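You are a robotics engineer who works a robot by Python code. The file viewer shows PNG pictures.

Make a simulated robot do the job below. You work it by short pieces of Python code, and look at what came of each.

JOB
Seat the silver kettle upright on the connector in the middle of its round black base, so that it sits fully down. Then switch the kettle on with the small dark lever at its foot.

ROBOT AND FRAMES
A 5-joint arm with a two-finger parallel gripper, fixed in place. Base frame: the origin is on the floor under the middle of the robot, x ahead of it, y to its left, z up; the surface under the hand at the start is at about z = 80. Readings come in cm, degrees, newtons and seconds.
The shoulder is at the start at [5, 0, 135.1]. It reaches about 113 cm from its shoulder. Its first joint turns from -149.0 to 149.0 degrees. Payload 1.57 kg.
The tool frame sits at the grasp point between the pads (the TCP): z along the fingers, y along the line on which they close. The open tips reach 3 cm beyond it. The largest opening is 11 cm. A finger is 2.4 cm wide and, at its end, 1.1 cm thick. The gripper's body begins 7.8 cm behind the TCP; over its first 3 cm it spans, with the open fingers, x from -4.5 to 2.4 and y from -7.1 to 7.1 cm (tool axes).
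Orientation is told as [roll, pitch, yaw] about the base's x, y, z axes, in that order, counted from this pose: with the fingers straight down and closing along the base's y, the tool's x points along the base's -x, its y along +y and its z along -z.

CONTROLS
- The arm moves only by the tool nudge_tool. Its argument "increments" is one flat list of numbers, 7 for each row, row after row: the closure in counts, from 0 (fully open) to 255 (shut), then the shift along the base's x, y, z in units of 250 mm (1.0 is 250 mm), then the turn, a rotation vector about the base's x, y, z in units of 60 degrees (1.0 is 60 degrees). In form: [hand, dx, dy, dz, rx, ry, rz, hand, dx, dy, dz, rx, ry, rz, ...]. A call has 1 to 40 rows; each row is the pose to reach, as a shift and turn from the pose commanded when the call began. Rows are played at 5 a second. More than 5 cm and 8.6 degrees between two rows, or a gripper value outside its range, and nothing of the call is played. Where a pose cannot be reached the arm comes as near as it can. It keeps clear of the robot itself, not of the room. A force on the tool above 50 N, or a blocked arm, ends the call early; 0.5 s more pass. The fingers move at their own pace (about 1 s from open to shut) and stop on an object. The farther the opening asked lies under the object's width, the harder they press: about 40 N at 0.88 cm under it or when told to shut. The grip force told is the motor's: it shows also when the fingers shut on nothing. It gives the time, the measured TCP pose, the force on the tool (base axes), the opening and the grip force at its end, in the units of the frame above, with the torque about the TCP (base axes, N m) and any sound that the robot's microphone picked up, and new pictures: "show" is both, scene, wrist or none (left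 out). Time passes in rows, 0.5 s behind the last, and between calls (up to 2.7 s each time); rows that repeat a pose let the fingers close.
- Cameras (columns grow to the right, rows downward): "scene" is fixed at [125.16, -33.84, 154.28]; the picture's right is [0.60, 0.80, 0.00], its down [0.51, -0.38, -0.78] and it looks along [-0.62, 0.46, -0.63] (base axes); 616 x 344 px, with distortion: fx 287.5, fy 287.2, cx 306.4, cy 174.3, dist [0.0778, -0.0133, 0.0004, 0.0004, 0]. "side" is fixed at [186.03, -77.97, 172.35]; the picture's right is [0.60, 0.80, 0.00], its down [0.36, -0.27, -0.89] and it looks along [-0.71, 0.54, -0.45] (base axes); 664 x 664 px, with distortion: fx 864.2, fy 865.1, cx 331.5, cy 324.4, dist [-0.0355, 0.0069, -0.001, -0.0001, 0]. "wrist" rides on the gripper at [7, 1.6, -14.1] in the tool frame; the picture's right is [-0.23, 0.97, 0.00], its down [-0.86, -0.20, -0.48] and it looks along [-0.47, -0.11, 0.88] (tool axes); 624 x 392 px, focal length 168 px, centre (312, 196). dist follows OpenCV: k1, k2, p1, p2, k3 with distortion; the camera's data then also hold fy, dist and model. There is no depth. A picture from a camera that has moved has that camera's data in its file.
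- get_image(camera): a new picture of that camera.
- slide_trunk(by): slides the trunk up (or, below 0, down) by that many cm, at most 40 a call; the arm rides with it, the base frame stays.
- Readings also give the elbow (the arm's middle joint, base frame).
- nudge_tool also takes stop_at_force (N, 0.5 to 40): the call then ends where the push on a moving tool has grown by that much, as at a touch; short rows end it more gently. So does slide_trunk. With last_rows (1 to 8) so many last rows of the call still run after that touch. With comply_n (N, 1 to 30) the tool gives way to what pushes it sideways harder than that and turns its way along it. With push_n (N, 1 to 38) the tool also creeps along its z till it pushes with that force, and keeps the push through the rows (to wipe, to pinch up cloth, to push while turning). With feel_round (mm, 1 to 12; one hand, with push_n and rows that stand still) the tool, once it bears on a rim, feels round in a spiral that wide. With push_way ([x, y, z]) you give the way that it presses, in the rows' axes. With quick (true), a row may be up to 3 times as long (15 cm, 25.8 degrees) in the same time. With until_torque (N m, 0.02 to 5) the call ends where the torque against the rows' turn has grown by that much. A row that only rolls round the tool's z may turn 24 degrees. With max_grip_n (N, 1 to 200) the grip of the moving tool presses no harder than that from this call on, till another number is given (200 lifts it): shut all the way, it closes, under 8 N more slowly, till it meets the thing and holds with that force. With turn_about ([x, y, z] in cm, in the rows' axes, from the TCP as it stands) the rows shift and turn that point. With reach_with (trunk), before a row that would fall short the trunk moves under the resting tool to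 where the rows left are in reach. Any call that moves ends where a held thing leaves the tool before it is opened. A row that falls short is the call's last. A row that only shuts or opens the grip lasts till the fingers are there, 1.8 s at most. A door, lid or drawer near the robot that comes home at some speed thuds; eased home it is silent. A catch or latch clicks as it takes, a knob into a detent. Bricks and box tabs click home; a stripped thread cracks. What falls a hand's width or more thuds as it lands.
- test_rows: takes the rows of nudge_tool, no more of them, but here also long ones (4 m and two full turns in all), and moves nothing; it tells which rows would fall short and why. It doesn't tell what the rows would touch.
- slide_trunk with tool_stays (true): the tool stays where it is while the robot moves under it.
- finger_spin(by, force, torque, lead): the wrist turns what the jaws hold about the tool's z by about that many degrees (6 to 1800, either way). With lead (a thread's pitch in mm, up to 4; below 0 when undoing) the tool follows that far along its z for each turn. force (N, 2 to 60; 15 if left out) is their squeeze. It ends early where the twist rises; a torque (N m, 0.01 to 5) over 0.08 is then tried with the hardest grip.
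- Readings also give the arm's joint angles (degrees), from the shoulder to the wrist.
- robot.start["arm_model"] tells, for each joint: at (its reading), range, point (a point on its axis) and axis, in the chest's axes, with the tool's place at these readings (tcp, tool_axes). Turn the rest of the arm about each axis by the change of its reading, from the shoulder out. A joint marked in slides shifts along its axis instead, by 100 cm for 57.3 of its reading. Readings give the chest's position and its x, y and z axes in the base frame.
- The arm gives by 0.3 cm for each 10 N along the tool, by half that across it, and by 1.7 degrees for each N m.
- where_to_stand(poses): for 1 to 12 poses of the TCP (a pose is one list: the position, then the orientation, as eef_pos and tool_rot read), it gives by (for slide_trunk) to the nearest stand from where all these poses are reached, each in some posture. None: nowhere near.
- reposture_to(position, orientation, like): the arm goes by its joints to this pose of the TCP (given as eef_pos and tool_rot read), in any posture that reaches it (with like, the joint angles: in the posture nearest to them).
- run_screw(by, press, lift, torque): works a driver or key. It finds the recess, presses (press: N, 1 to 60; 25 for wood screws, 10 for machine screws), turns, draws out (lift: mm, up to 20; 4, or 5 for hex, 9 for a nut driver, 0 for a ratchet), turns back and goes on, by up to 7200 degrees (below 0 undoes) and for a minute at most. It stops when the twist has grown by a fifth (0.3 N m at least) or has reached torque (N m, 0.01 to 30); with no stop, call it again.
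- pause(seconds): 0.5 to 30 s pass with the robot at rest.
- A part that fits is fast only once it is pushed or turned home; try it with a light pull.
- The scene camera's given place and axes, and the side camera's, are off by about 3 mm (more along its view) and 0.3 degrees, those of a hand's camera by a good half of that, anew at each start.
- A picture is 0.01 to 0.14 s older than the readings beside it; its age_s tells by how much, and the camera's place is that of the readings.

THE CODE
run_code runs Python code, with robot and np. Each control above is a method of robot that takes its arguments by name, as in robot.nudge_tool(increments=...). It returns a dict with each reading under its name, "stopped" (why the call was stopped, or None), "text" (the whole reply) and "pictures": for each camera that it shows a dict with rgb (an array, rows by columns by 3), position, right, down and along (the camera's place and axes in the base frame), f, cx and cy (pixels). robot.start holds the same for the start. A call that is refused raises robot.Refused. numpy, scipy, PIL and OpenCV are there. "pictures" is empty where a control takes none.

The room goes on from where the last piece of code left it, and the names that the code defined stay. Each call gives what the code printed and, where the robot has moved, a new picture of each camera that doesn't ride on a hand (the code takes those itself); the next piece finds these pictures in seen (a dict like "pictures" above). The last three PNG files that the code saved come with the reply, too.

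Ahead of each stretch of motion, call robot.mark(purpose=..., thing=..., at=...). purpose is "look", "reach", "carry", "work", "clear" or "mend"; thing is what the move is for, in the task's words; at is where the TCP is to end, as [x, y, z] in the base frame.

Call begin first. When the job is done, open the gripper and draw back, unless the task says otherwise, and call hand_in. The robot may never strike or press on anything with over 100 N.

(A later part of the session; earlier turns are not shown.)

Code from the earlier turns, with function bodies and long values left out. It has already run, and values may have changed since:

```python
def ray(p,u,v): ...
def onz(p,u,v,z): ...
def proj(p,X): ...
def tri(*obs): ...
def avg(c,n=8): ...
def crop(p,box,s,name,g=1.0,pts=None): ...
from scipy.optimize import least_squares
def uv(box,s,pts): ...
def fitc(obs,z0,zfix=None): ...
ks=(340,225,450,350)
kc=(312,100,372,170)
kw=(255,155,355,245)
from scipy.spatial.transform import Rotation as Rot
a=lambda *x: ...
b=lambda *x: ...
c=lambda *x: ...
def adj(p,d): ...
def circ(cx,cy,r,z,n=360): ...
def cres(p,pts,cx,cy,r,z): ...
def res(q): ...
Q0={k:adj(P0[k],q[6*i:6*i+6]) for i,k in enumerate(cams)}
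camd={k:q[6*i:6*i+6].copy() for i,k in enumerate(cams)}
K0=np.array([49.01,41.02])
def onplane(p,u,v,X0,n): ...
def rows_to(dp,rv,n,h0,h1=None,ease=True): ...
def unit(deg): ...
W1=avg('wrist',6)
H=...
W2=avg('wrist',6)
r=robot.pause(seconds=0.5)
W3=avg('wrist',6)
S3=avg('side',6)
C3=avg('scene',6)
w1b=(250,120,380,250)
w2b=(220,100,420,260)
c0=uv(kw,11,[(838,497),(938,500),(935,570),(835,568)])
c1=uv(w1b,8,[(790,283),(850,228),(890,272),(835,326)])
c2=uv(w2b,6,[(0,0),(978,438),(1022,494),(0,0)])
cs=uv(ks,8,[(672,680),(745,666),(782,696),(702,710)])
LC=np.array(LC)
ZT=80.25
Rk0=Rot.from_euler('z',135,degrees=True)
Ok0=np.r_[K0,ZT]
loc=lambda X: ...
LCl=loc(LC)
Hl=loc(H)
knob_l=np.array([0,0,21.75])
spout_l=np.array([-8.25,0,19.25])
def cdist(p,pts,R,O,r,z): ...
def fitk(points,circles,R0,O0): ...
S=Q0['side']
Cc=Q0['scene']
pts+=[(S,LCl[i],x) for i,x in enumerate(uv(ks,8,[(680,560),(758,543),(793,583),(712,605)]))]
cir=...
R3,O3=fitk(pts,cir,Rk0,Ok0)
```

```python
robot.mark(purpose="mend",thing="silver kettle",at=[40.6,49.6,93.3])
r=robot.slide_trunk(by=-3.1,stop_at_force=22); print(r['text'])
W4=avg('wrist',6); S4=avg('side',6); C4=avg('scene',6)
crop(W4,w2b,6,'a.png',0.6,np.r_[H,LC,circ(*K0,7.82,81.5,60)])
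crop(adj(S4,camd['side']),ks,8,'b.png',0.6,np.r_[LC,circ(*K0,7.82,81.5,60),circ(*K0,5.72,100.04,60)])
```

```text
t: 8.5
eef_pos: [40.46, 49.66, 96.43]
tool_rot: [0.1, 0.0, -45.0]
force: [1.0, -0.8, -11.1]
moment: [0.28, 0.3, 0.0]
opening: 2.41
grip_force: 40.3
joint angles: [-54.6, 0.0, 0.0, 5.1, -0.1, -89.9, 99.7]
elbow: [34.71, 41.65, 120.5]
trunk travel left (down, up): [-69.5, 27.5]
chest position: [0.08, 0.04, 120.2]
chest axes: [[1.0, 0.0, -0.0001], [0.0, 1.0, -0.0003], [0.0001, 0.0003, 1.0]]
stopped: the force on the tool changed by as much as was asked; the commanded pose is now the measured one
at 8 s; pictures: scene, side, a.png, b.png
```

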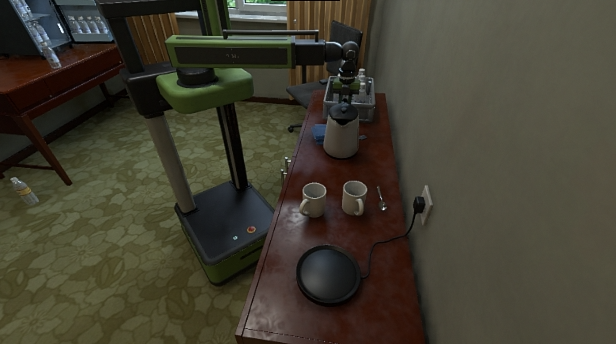

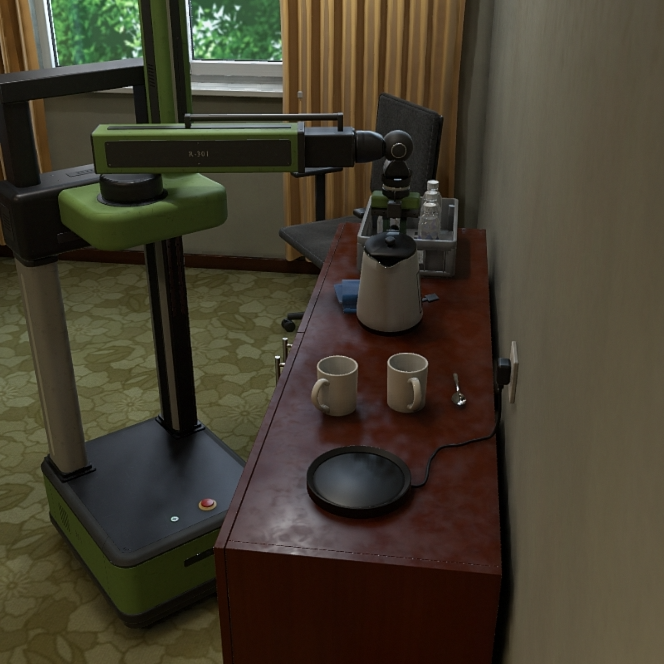

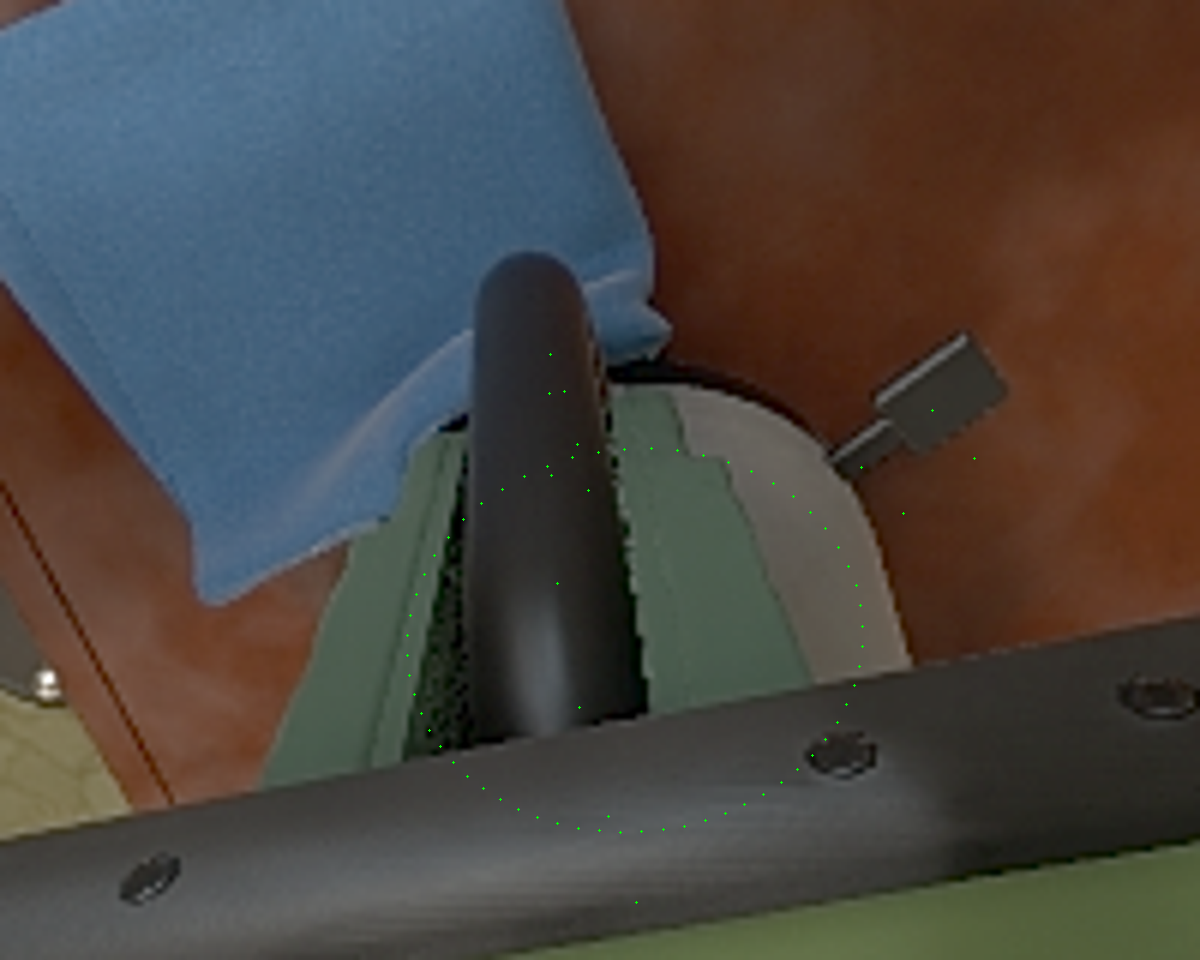

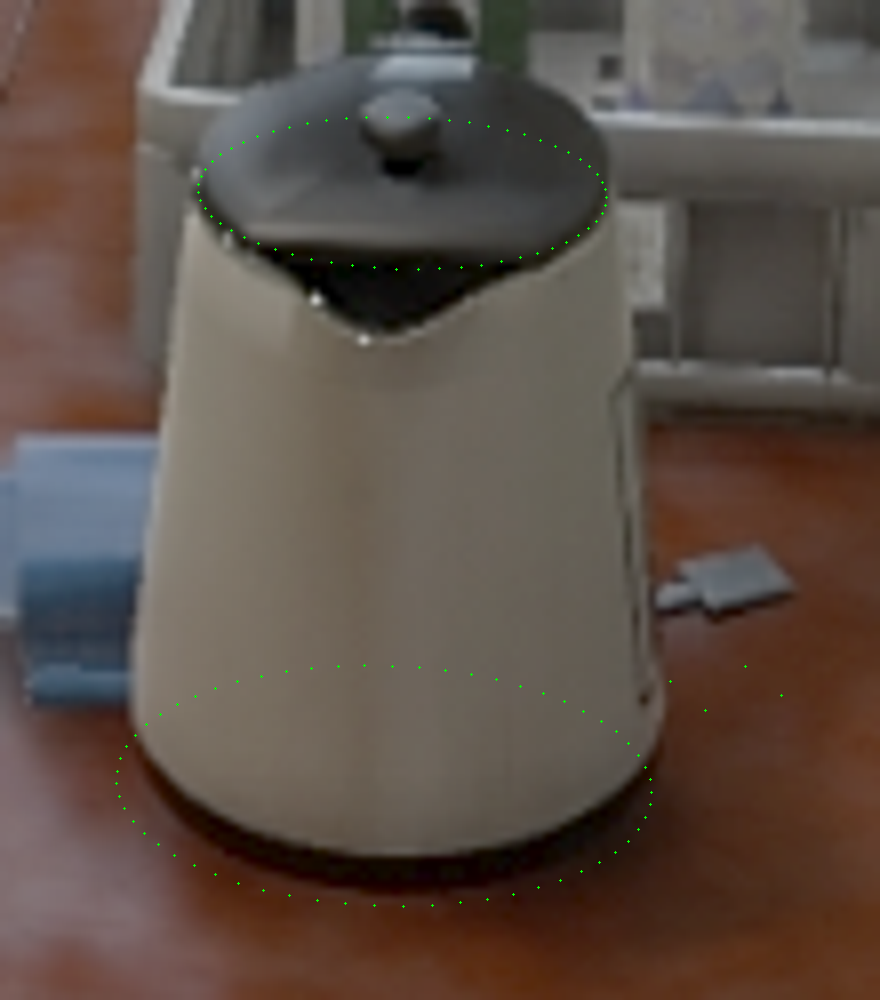

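```python
robot.mark(purpose="mend",thing="silver kettle",at=[40.5,49.6,94.6])
r=robot.nudge_tool(increments=[255,0,0,0,0,0,0],max_grip_n=3.5,show='none'); print(r['text'])
r=robot.slide_trunk(by=-1.8,stop_at_force=25); print(r['text'])
W4=avg('wrist',6); S4=adj(avg('side',6),camd['side']); C4=adj(avg('scene',6),camd['scene'])
crop(W4,w2b,6,'a.png',0.6)
crop(S4,ks,8,'b.png',0.6)
```

```text
t: 9.2
eef_pos: [40.36, 49.8, 96.6]
tool_rot: [0.2, -0.6, -45.1]
force: [-1.5, 1.8, -4.5]
mean force: [-0.2, -0.06, -6.67]
moment: [-0.03, 0.03, 0.01]
opening: 2.42
grip_force: 3.8
joint angles: [-54.8, 0.0, 0.0, 5.2, -0.7, -89.9, 99.9]
elbow: [34.32, 41.93, 120.13]
joints allow a turn about the tool's z of: [70.0, -270.0]
trunk travel left (down, up): [-69.5, 27.5]
chest position: [-0.06, 0.03, 120.37]
chest axes: [[1.0, 0.0, 0.0001], [0.0, 1.0, -0.0003], [-0.0001, 0.0003, 1.0]]
t: 10.9
eef_pos: [40.31, 49.94, 94.61]
tool_rot: [0.1, -0.9, -45.2]
force: [-3.2, 4.2, 0.9]
moment: [-0.17, -0.13, 0.03]
opening: 2.42
grip_force: 4.5
joint angles: [-55.1, 0.0, 0.0, 5.2, -0.9, -89.9, 100.1]
elbow: [34.17, 41.84, 118.62]
trunk travel left (down, up): [-67.7, 29.3]
chest position: [-0.09, -0.05, 118.5]
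chest axes: [[1.0, 0.0, 0.0005], [0.0, 1.0, -0.0005], [-0.0005, 0.0005, 1.0]]
at 11 s; pictures: scene, side, a.png, b.png
```

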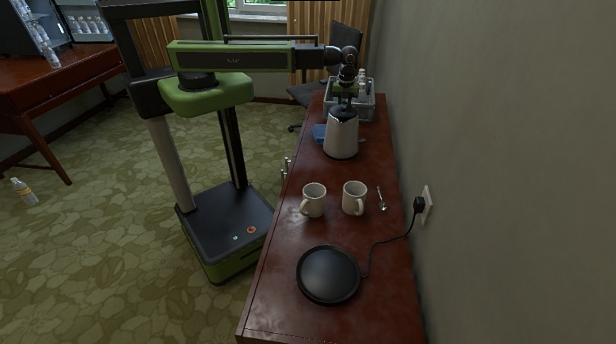

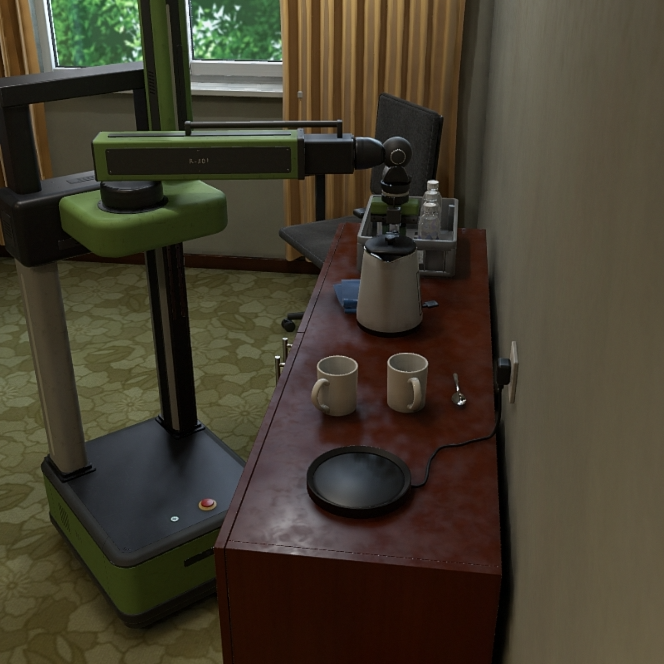

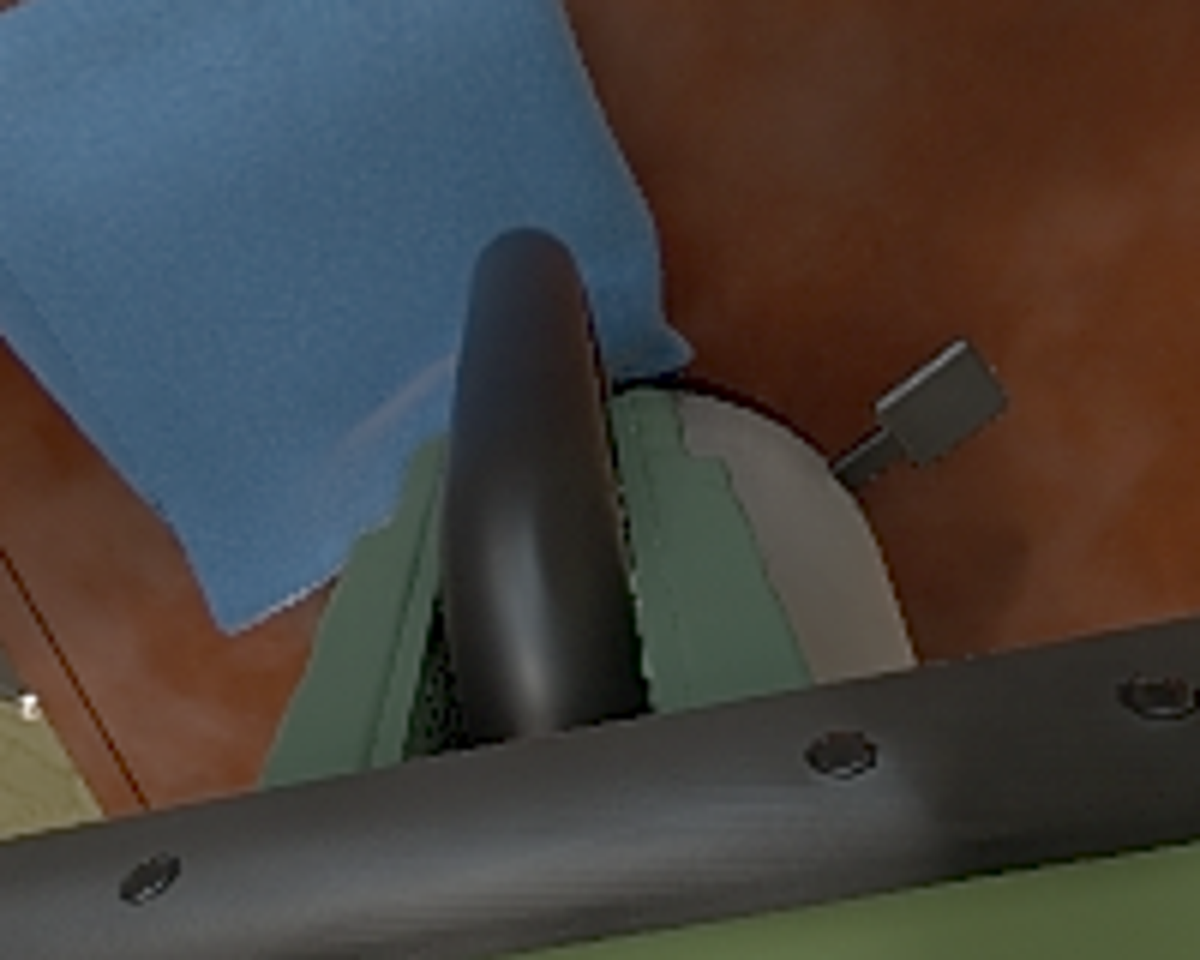

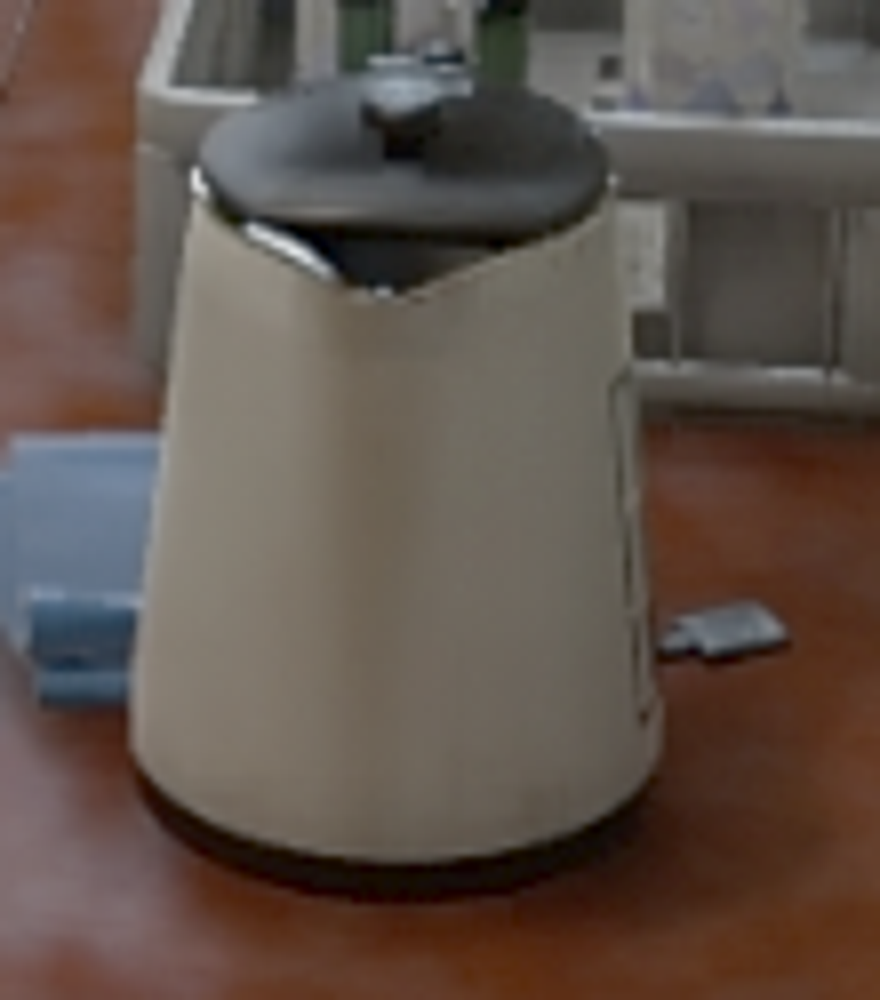

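```python
pts=[(S,knob_l,uv(ks,8,[(404,95)])[0]),(S,spout_l,uv(ks,8,[(382,296)])[0])]
pts+=[(W4,LCl[i],x) for i,x in enumerate(uv(w2b,6,[(878,410),(965,345),(1010,398),(918,465)]))]
pts+=[(S,LCl[i],x) for i,x in enumerate(uv(ks,8,[(680,615),(755,602),(791,635),(712,652)]))]
cir=[(S,uv(ks,8,[(135,755),(190,815),(280,850),(400,862),(520,850),(600,815),(652,770)]),7.82,1.25),(W4,uv(w2b,6,[(690,392),(760,412),(820,455)]),7.82,1.25)]
R4,O4=fitk(pts,cir,Rk0,Ok0)
r=robot.nudge_tool(increments=[255,0,0,0,0,0,0]*2,max_grip_n=2.0,show='none'); print(r['text'])
W5=avg('wrist',6); S5=adj(avg('side',6),camd['side']); C5=adj(avg('scene',6),camd['scene'])
crop(W5,w2b,6,'a.png',0.6)
crop(S5,ks,8,'b.png',0.6)
```

```text
O [47.05 43.19 80.58] yaw,pitch,roll [134.7  -3.1  -0.7] rms 0.37 lowest 80.16
t: 11.3
eef_pos: [40.32, 49.93, 94.62]
tool_rot: [0.1, -0.9, -45.2]
force: [-3.3, 3.7, -0.3]
mean force: [-2.53, 3.79, -0.42]
moment: [-0.11, -0.11, 0.03]
opening: 2.42
grip_force: 4.3
joint angles: [-55.1, 0.0, 0.0, 5.2, -0.9, -90.0, 100.1]
elbow: [34.3, 41.84, 118.36]
joints allow a turn about the tool's z of: [70.0, -270.0]
trunk travel left (down, up): [-67.7, 29.3]
chest position: [-0.08, -0.06, 118.5]
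chest axes: [[1.0, 0.0, 0.0004], [0.0, 1.0, -0.0004], [-0.0004, 0.0004, 1.0]]
at 11 s; pictures: scene, side, a.png, b.png
```

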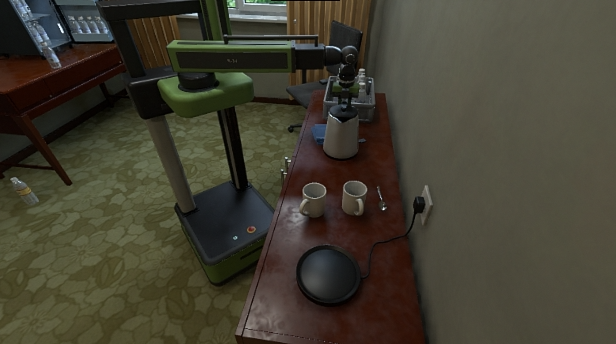

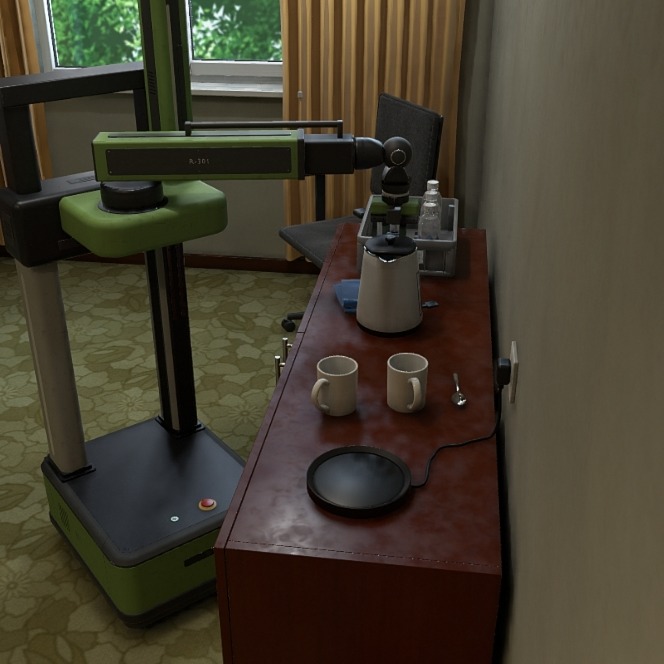

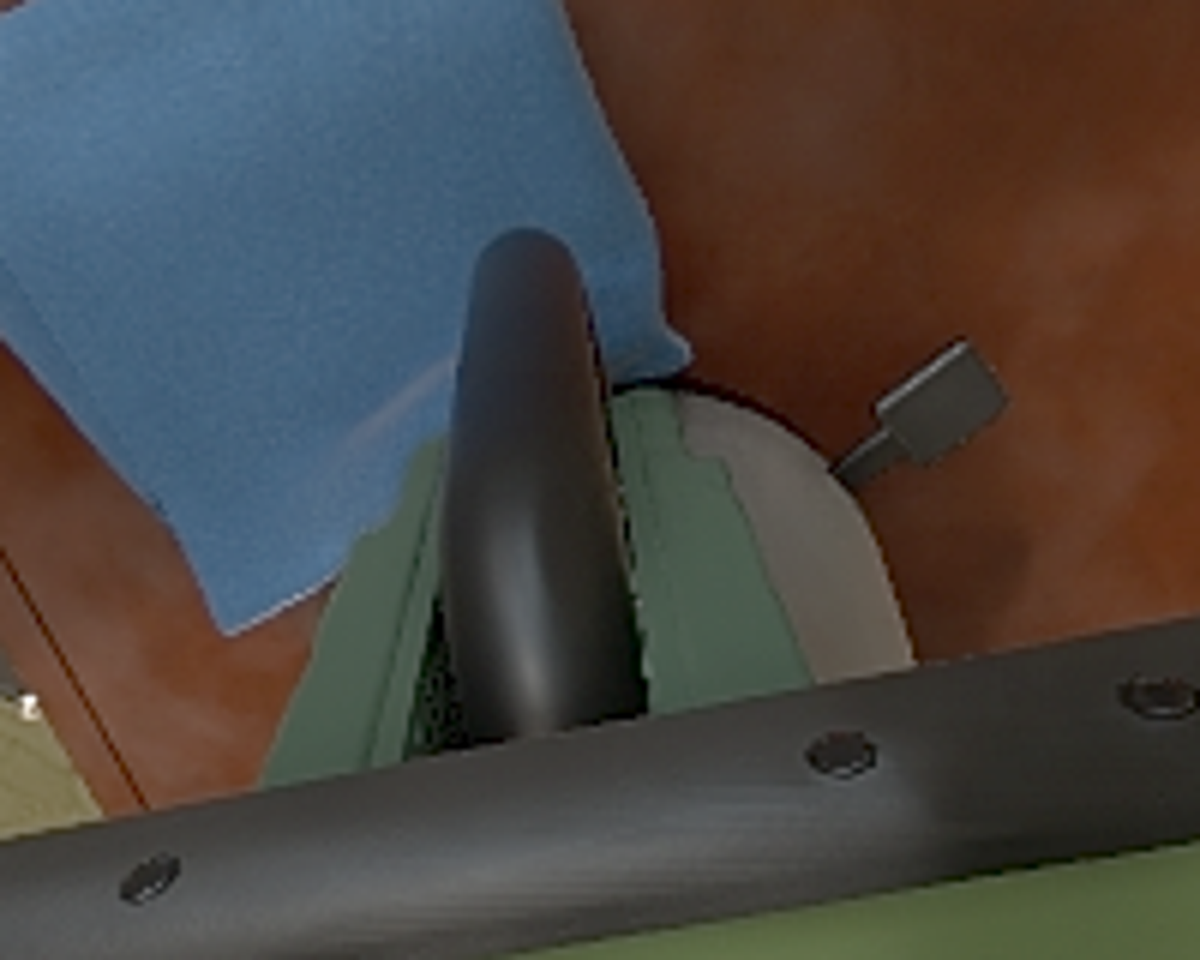

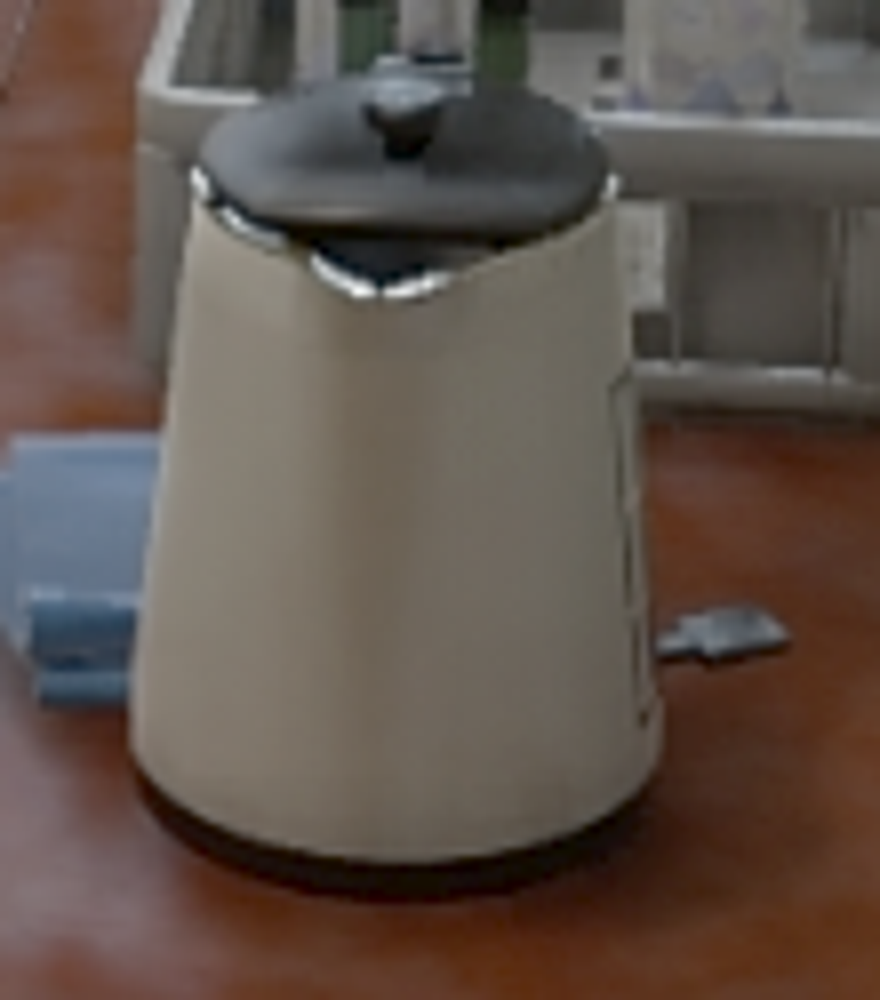

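```python
r=robot.nudge_tool(increments=[180,0,0,0,0,0,0],show='none'); print(r['text'])
W5=avg('wrist',6); S5=adj(avg('side',6),camd['side']); C5=adj(avg('scene',6),camd['scene'])
crop(W5,w2b,6,'a.png',0.6)
crop(S5,ks,8,'b.png',0.6)
crop(S5,(355,195,435,275),11,'c.png',0.6)
```

```text
t: 13.1
eef_pos: [40.37, 49.89, 95.0]
tool_rot: [0.1, -1.1, -45.0]
force: [0.4, -1.1, 0.0]
mean force: [-0.33, 0.56, -1.97]
moment: [-0.01, 0.0, 0.01]
opening: 3.18
grip_force: 0.4
joint angles: [-55.1, 0.0, 0.0, 5.2, -1.0, -90.0, 100.1]
elbow: [34.2, 41.95, 118.99]
joints allow a turn about the tool's z of: [70.0, -270.0]
trunk travel left (down, up): [-68.3, 28.7]
chest position: [0.08, -0.01, 118.69]
chest axes: [[1.0, 0.0, 0.0001], [0.0, 1.0, -0.0001], [-0.0001, 0.0001, 1.0]]
at 13 s; pictures: scene, side, a.png, b.png, c.png
```

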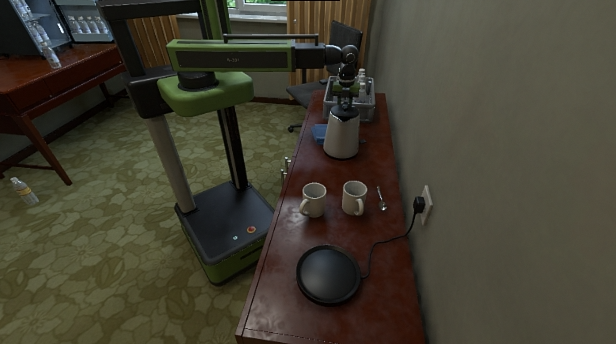

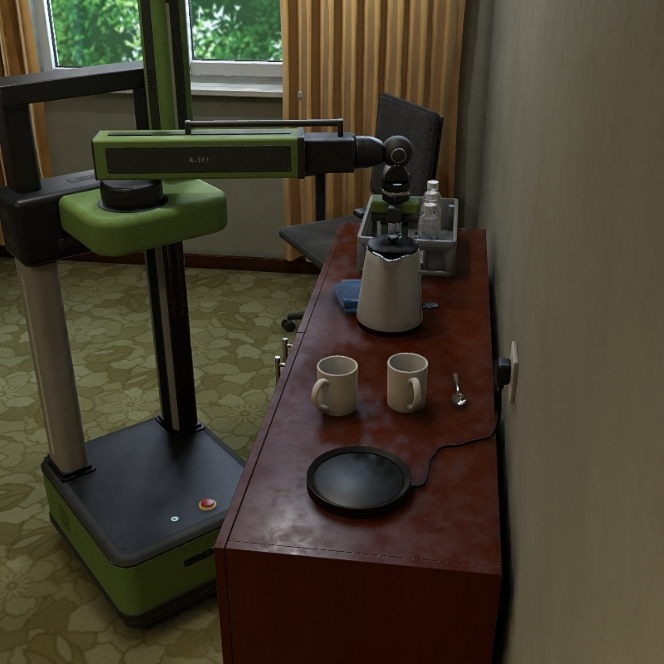

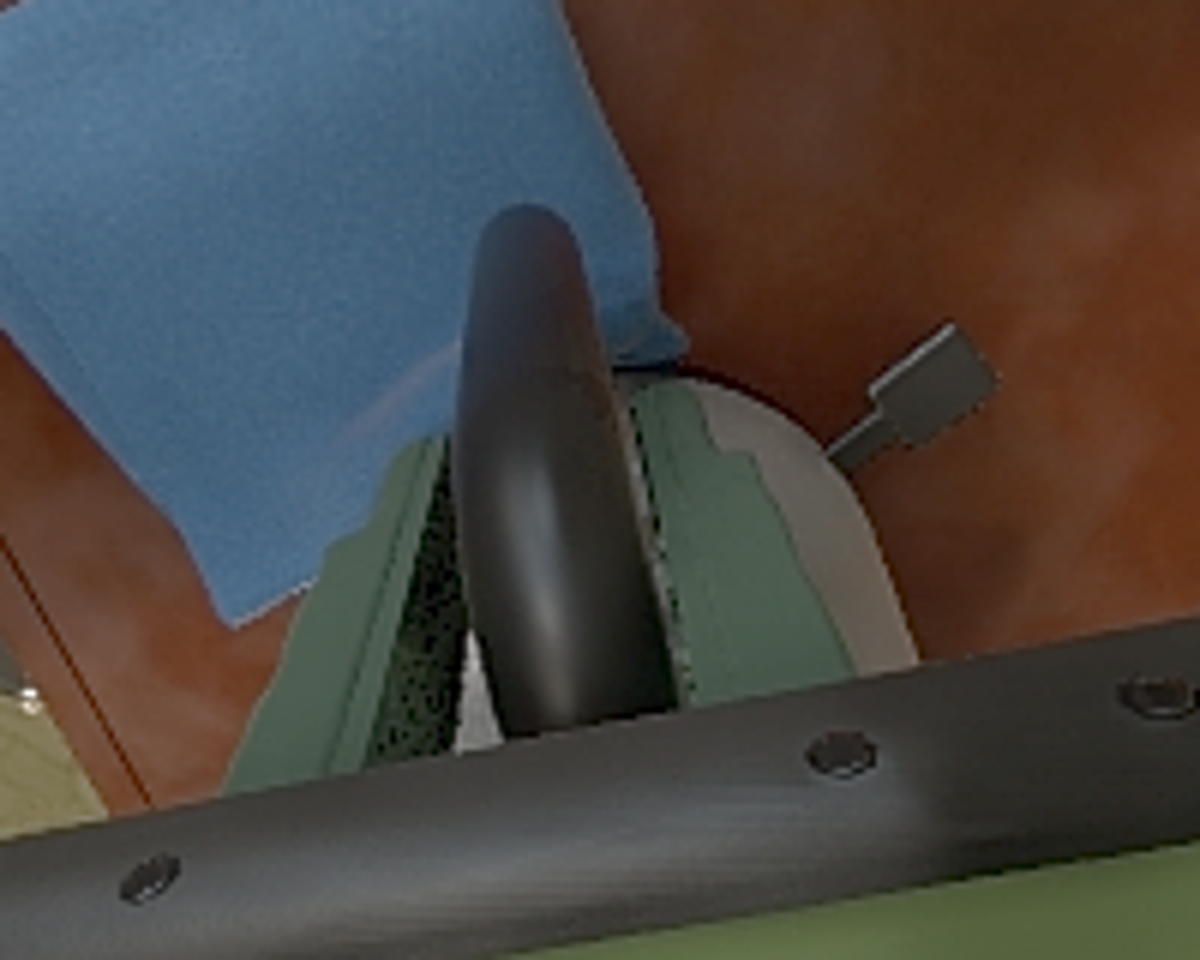

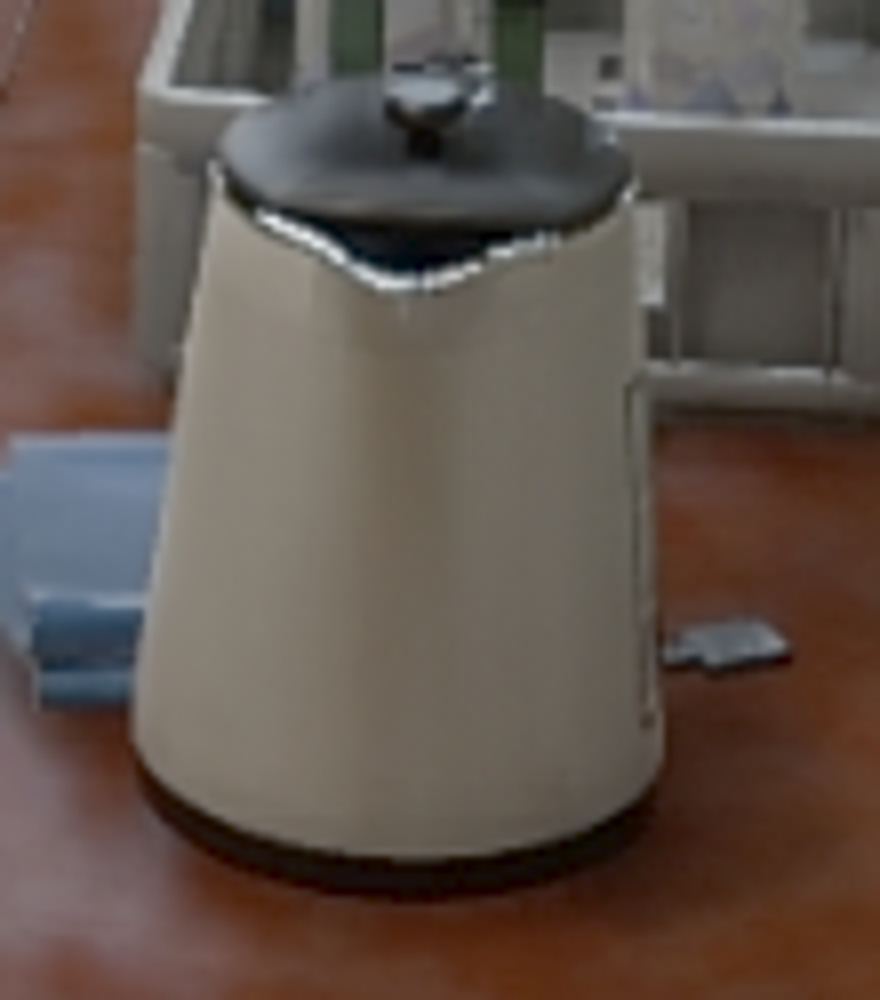

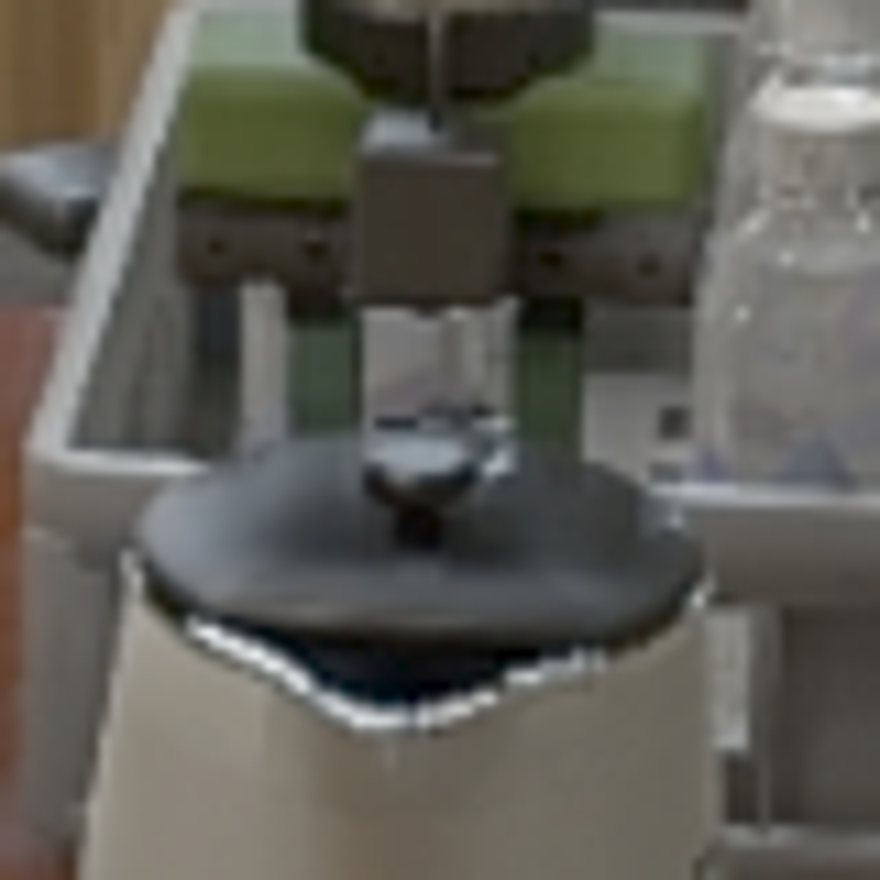

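```python
pts=[(S,knob_l,uv(ks,8,[(426,92)])[0]),(S,spout_l,uv(ks,8,[(402,286)])[0])]
pts+=[(W5,LCl[i],x) for i,x in enumerate(uv(w2b,6,[(870,392),(955,328),(1000,378),(910,446)]))]
pts+=[(S,LCl[i],x) for i,x in enumerate(uv(ks,8,[(682,628),(757,618),(792,648),(714,663)]))]
cir=[(S,uv(ks,8,[(137,752),(190,812),(280,848),(400,861),(520,851),(600,819),(652,776)]),7.82,1.25),(W5,uv(w2b,6,[(690,378),(760,400),(820,448)]),7.82,1.25)]
R5,O5=fitk(pts,cir,Rk0,Ok0)
Rdown=Rot.from_matrix(np.diag([-1.,1,-1]))
def toolR(r): return Rot.from_euler('xyz',r['tool_rot'],degrees=True)*Rdown
Rt=toolR(r); T=np.array(r['eef_pos'])
print('cam check',T+Rt.apply([7,1.6,-14.1]),W5['position'],Rt.apply([-.465,-.107,.879]),W5['along'])
for n,x in [('tcp',[0,0,0]),('tip inner',[-1.2,0,3]),('pad at handle',[0,0,-4]),('body front',[-4.5,0,-7.8])]:
    print(n,R5.inv().apply(T+Rt.apply(x)-O5).round(2))
# wall radius vs height from silhouettes in first side picture
for (x,y) in [(192,240),(180,320),(167,400),(152,500),(138,600),(125,700),(120,770),(618,240),(626,320),(640,500),(648,650),(655,790)]:
    o,d=ray(S,*uv(ks,8,[(x,y)])[0]); t=np.dot(K0-o[:2],d[:2])/np.dot(d[:2],d[:2]); X=o+t*d
    print(round(X[2]-ZT,1),round(np.linalg.norm(X[:2]-K0),2),end=' | ')
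```

```text
O [47.  43.3 80.4] yaw,pitch,roll [134.8  -1.6   0.6] rms 0.42 lowest 80.17
cam check [ 36.34369249  56.1442432  108.96578998] [ 36.35  56.15 109.03] [ 0.26610318 -0.41525419 -0.87009658] [ 0.265  -0.4144 -0.8707]
tcp [ 9.76  0.2  14.33]
tip inner [ 8.42  0.16 11.39]
pad at handle [ 9.95  0.25 18.32]
body front [ 5.64  0.28 22.33]
18.2 5.87 | 15.8 6.17 | 13.3 6.51 | 10.2 6.89 | 7.0 7.26 | 3.8 7.6 | 1.5 7.72 | 18.6 6.09 | 16.1 6.42 | 10.6 7.06 | 5.9 7.51 | 1.4 7.92 |
at 13 s; pictures: none, as the robot has not moved
```

```python
d=1.5*unit(-45)+0.2*unit(45)
robot.mark(purpose="mend",thing="silver kettle's handle",at=list((T+d+[0,0,-1.0]).round(1)))
r=robot.slide_trunk(by=-1.0,stop_at_force=6); print(r['text'])
r=robot.nudge_tool(increments=rows_to(d,[0,0,0],4,180),stop_at_force=4,show='none'); print(r['text'])
Rt=toolR(r); T=np.array(r['eef_pos'])
for n,x in [('tcp',[0,0,0]),('tip inner',[-1.2,0,3]),('pad at handle',[0,0,-4.7]),('body front',[-4.5,0,-7.8])]:
    print(n,R5.inv().apply(T+Rt.apply(x)-O5).round(2))
W6=avg('wrist',4); S6=adj(avg('side',4),camd['side'])
MODEL=np.r_[LCl,Hl,circ(0,0,7.82,1.25,60),circ(0,0,5.72,19.8,60),[knob_l,spout_l]]
crop(W6,w2b,6,'a.png',0.6,R5.apply(MODEL)+O5)
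crop(S6,(330,170,460,350),6,'b.png',0.6,R5.apply(MODEL)+O5)
```

```text
t: 14.3
eef_pos: [40.32, 49.97, 93.85]
tool_rot: [0.2, -1.1, -45.0]
force: [1.1, 0.2, -0.1]
moment: [0.01, 0.02, -0.03]
opening: 3.18
grip_force: 0.7
joint angles: [-55.1, 0.0, 0.0, 5.2, -1.0, -90.0, 100.1]
elbow: [33.9, 41.86, 117.8]
trunk travel left (down, up): [-67.3, 29.7]
chest position: [-0.05, -0.01, 117.82]
chest axes: [[1.0, 0.0, 0.0002], [0.0, 1.0, -0.0001], [-0.0002, 0.0001, 1.0]]
t: 15.6
eef_pos: [41.47, 49.06, 94.03]
tool_rot: [0.2, -1.0, -45.0]
force: [-0.3, 1.1, 0.2]
moment: [0.01, 0.0, 0.0]
opening: 3.18
grip_force: 0.0
joint angles: [-53.7, 0.0, 0.0, 5.2, -0.9, -90.0, 98.7]
elbow: [35.3, 41.05, 117.61]
joints allow a turn about the tool's z of: [70.0, -270.0]
trunk travel left (down, up): [-67.3, 29.7]
chest position: [-0.05, -0.01, 117.83]
chest axes: [[1.0, 0.0, 0.0001], [0.0, 1.0, 0.0], [-0.0001, 0.0, 1.0]]
tcp [ 8.37 -0.   13.4 ]
tip inner [ 7.03 -0.05 10.46]
pad at handle [ 8.58  0.06 18.09]
body front [ 4.23  0.09 21.4 ]
at 16 s; pictures: scene, side, a.png, b.png
```

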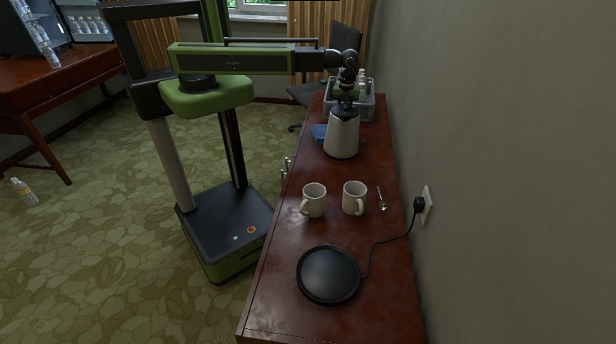

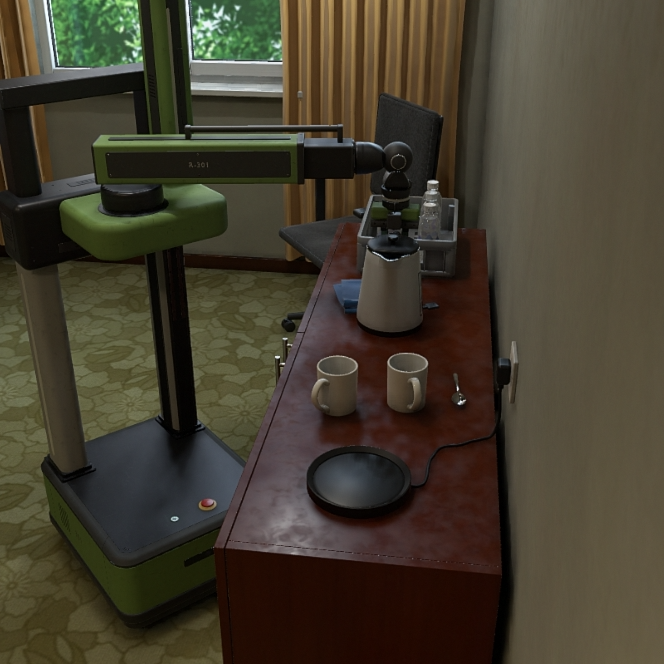

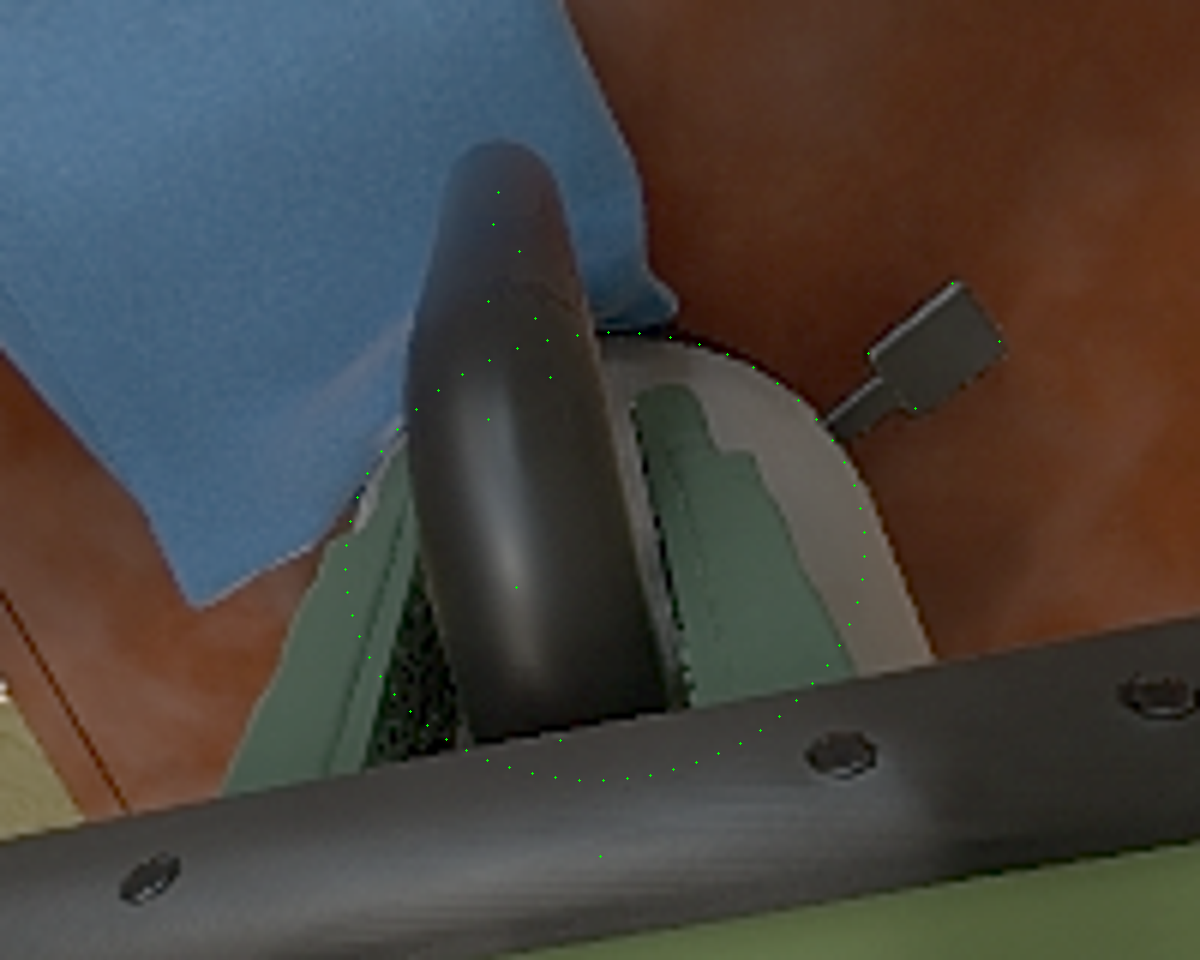

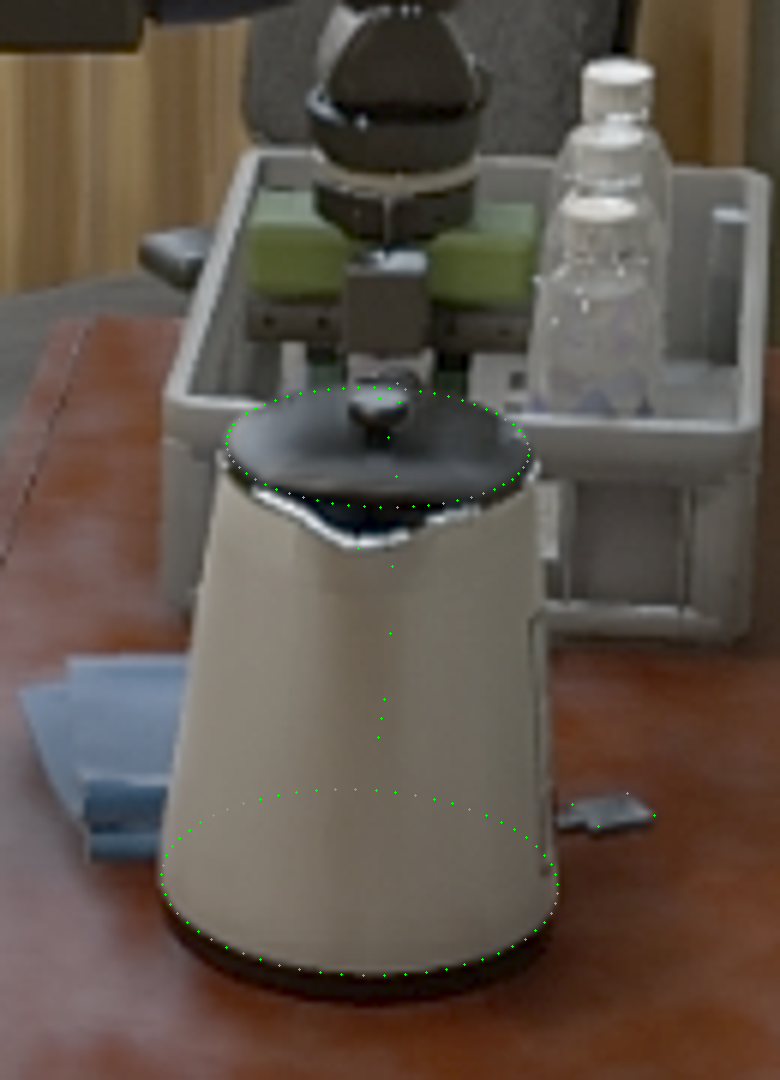

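```python
r=robot.nudge_tool(increments=[255,0,0,0,0,0,0],max_grip_n=200,show='none'); print(r['text']); grasp=r
if 1.3<r['opening']<2.8 and r['grip_force']>30:
    robot.mark(purpose="carry",thing="silver kettle",at=[83.7,-0.3,95.0])
    r=robot.slide_trunk(by=2.5); print(r['text'])
def rel(r,R,O):
    Rt=toolR(r); return Rt.inv()*R, Rt.inv().apply(O-np.array(r['eef_pos']))
def pred(r,Rr,Or):
    Rt=toolR(r); return Rt*Rr, Rt.apply(Or)+np.array(r['eef_pos'])
Rr,Or=rel(grasp,R5,O5); Rp,Op=pred(r,Rr,Or)
W7=avg('wrist',6); S7=adj(avg('side',6),camd['side']); C7=adj(avg('scene',6),camd['scene'])
crop(W7,w2b,6,'a.png',0.6,Rp.apply(MODEL)+Op)
ks2=(340,215,450,340)
crop(S7,ks2,8,'b.png',0.6,Rp.apply(MODEL)+Op)
```

```text
t: 16.1
eef_pos: [41.5, 49.07, 94.03]
tool_rot: [0.1, -1.1, -45.0]
force: [1.1, 0.8, 0.8]
mean force: [0.33, 0.24, 0.5]
moment: [-0.03, 0.02, 0.01]
opening: 2.38
grip_force: 39.7
joint angles: [-53.7, 0.0, 0.0, 5.2, -0.9, -90.1, 98.7]
elbow: [35.44, 41.37, 117.85]
joints allow a turn about the tool's z of: [70.0, -270.0]
trunk travel left (down, up): [-67.3, 29.7]
chest position: [-0.04, -0.01, 117.83]
chest axes: [[1.0, 0.0, 0.0001], [0.0, 1.0, -0.0001], [-0.0001, 0.0001, 1.0]]
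t: 17.1
eef_pos: [41.48, 49.13, 96.42]
tool_rot: [0.1, 0.5, -45.0]
force: [0.4, 0.8, -14.9]
moment: [0.56, 0.59, 0.0]
opening: 2.37
grip_force: 39.6
joint angles: [-53.2, 0.0, 0.0, 5.1, 0.5, -89.8, 98.2]
elbow: [35.58, 40.56, 120.2]
trunk travel left (down, up): [-69.8, 27.2]
chest position: [0.07, 0.15, 120.24]
chest axes: [[1.0, 0.0, -0.0004], [0.0, 1.0, -0.0007], [0.0004, 0.0007, 1.0]]
at 17 s; pictures: scene, side, a.png, b.png
```

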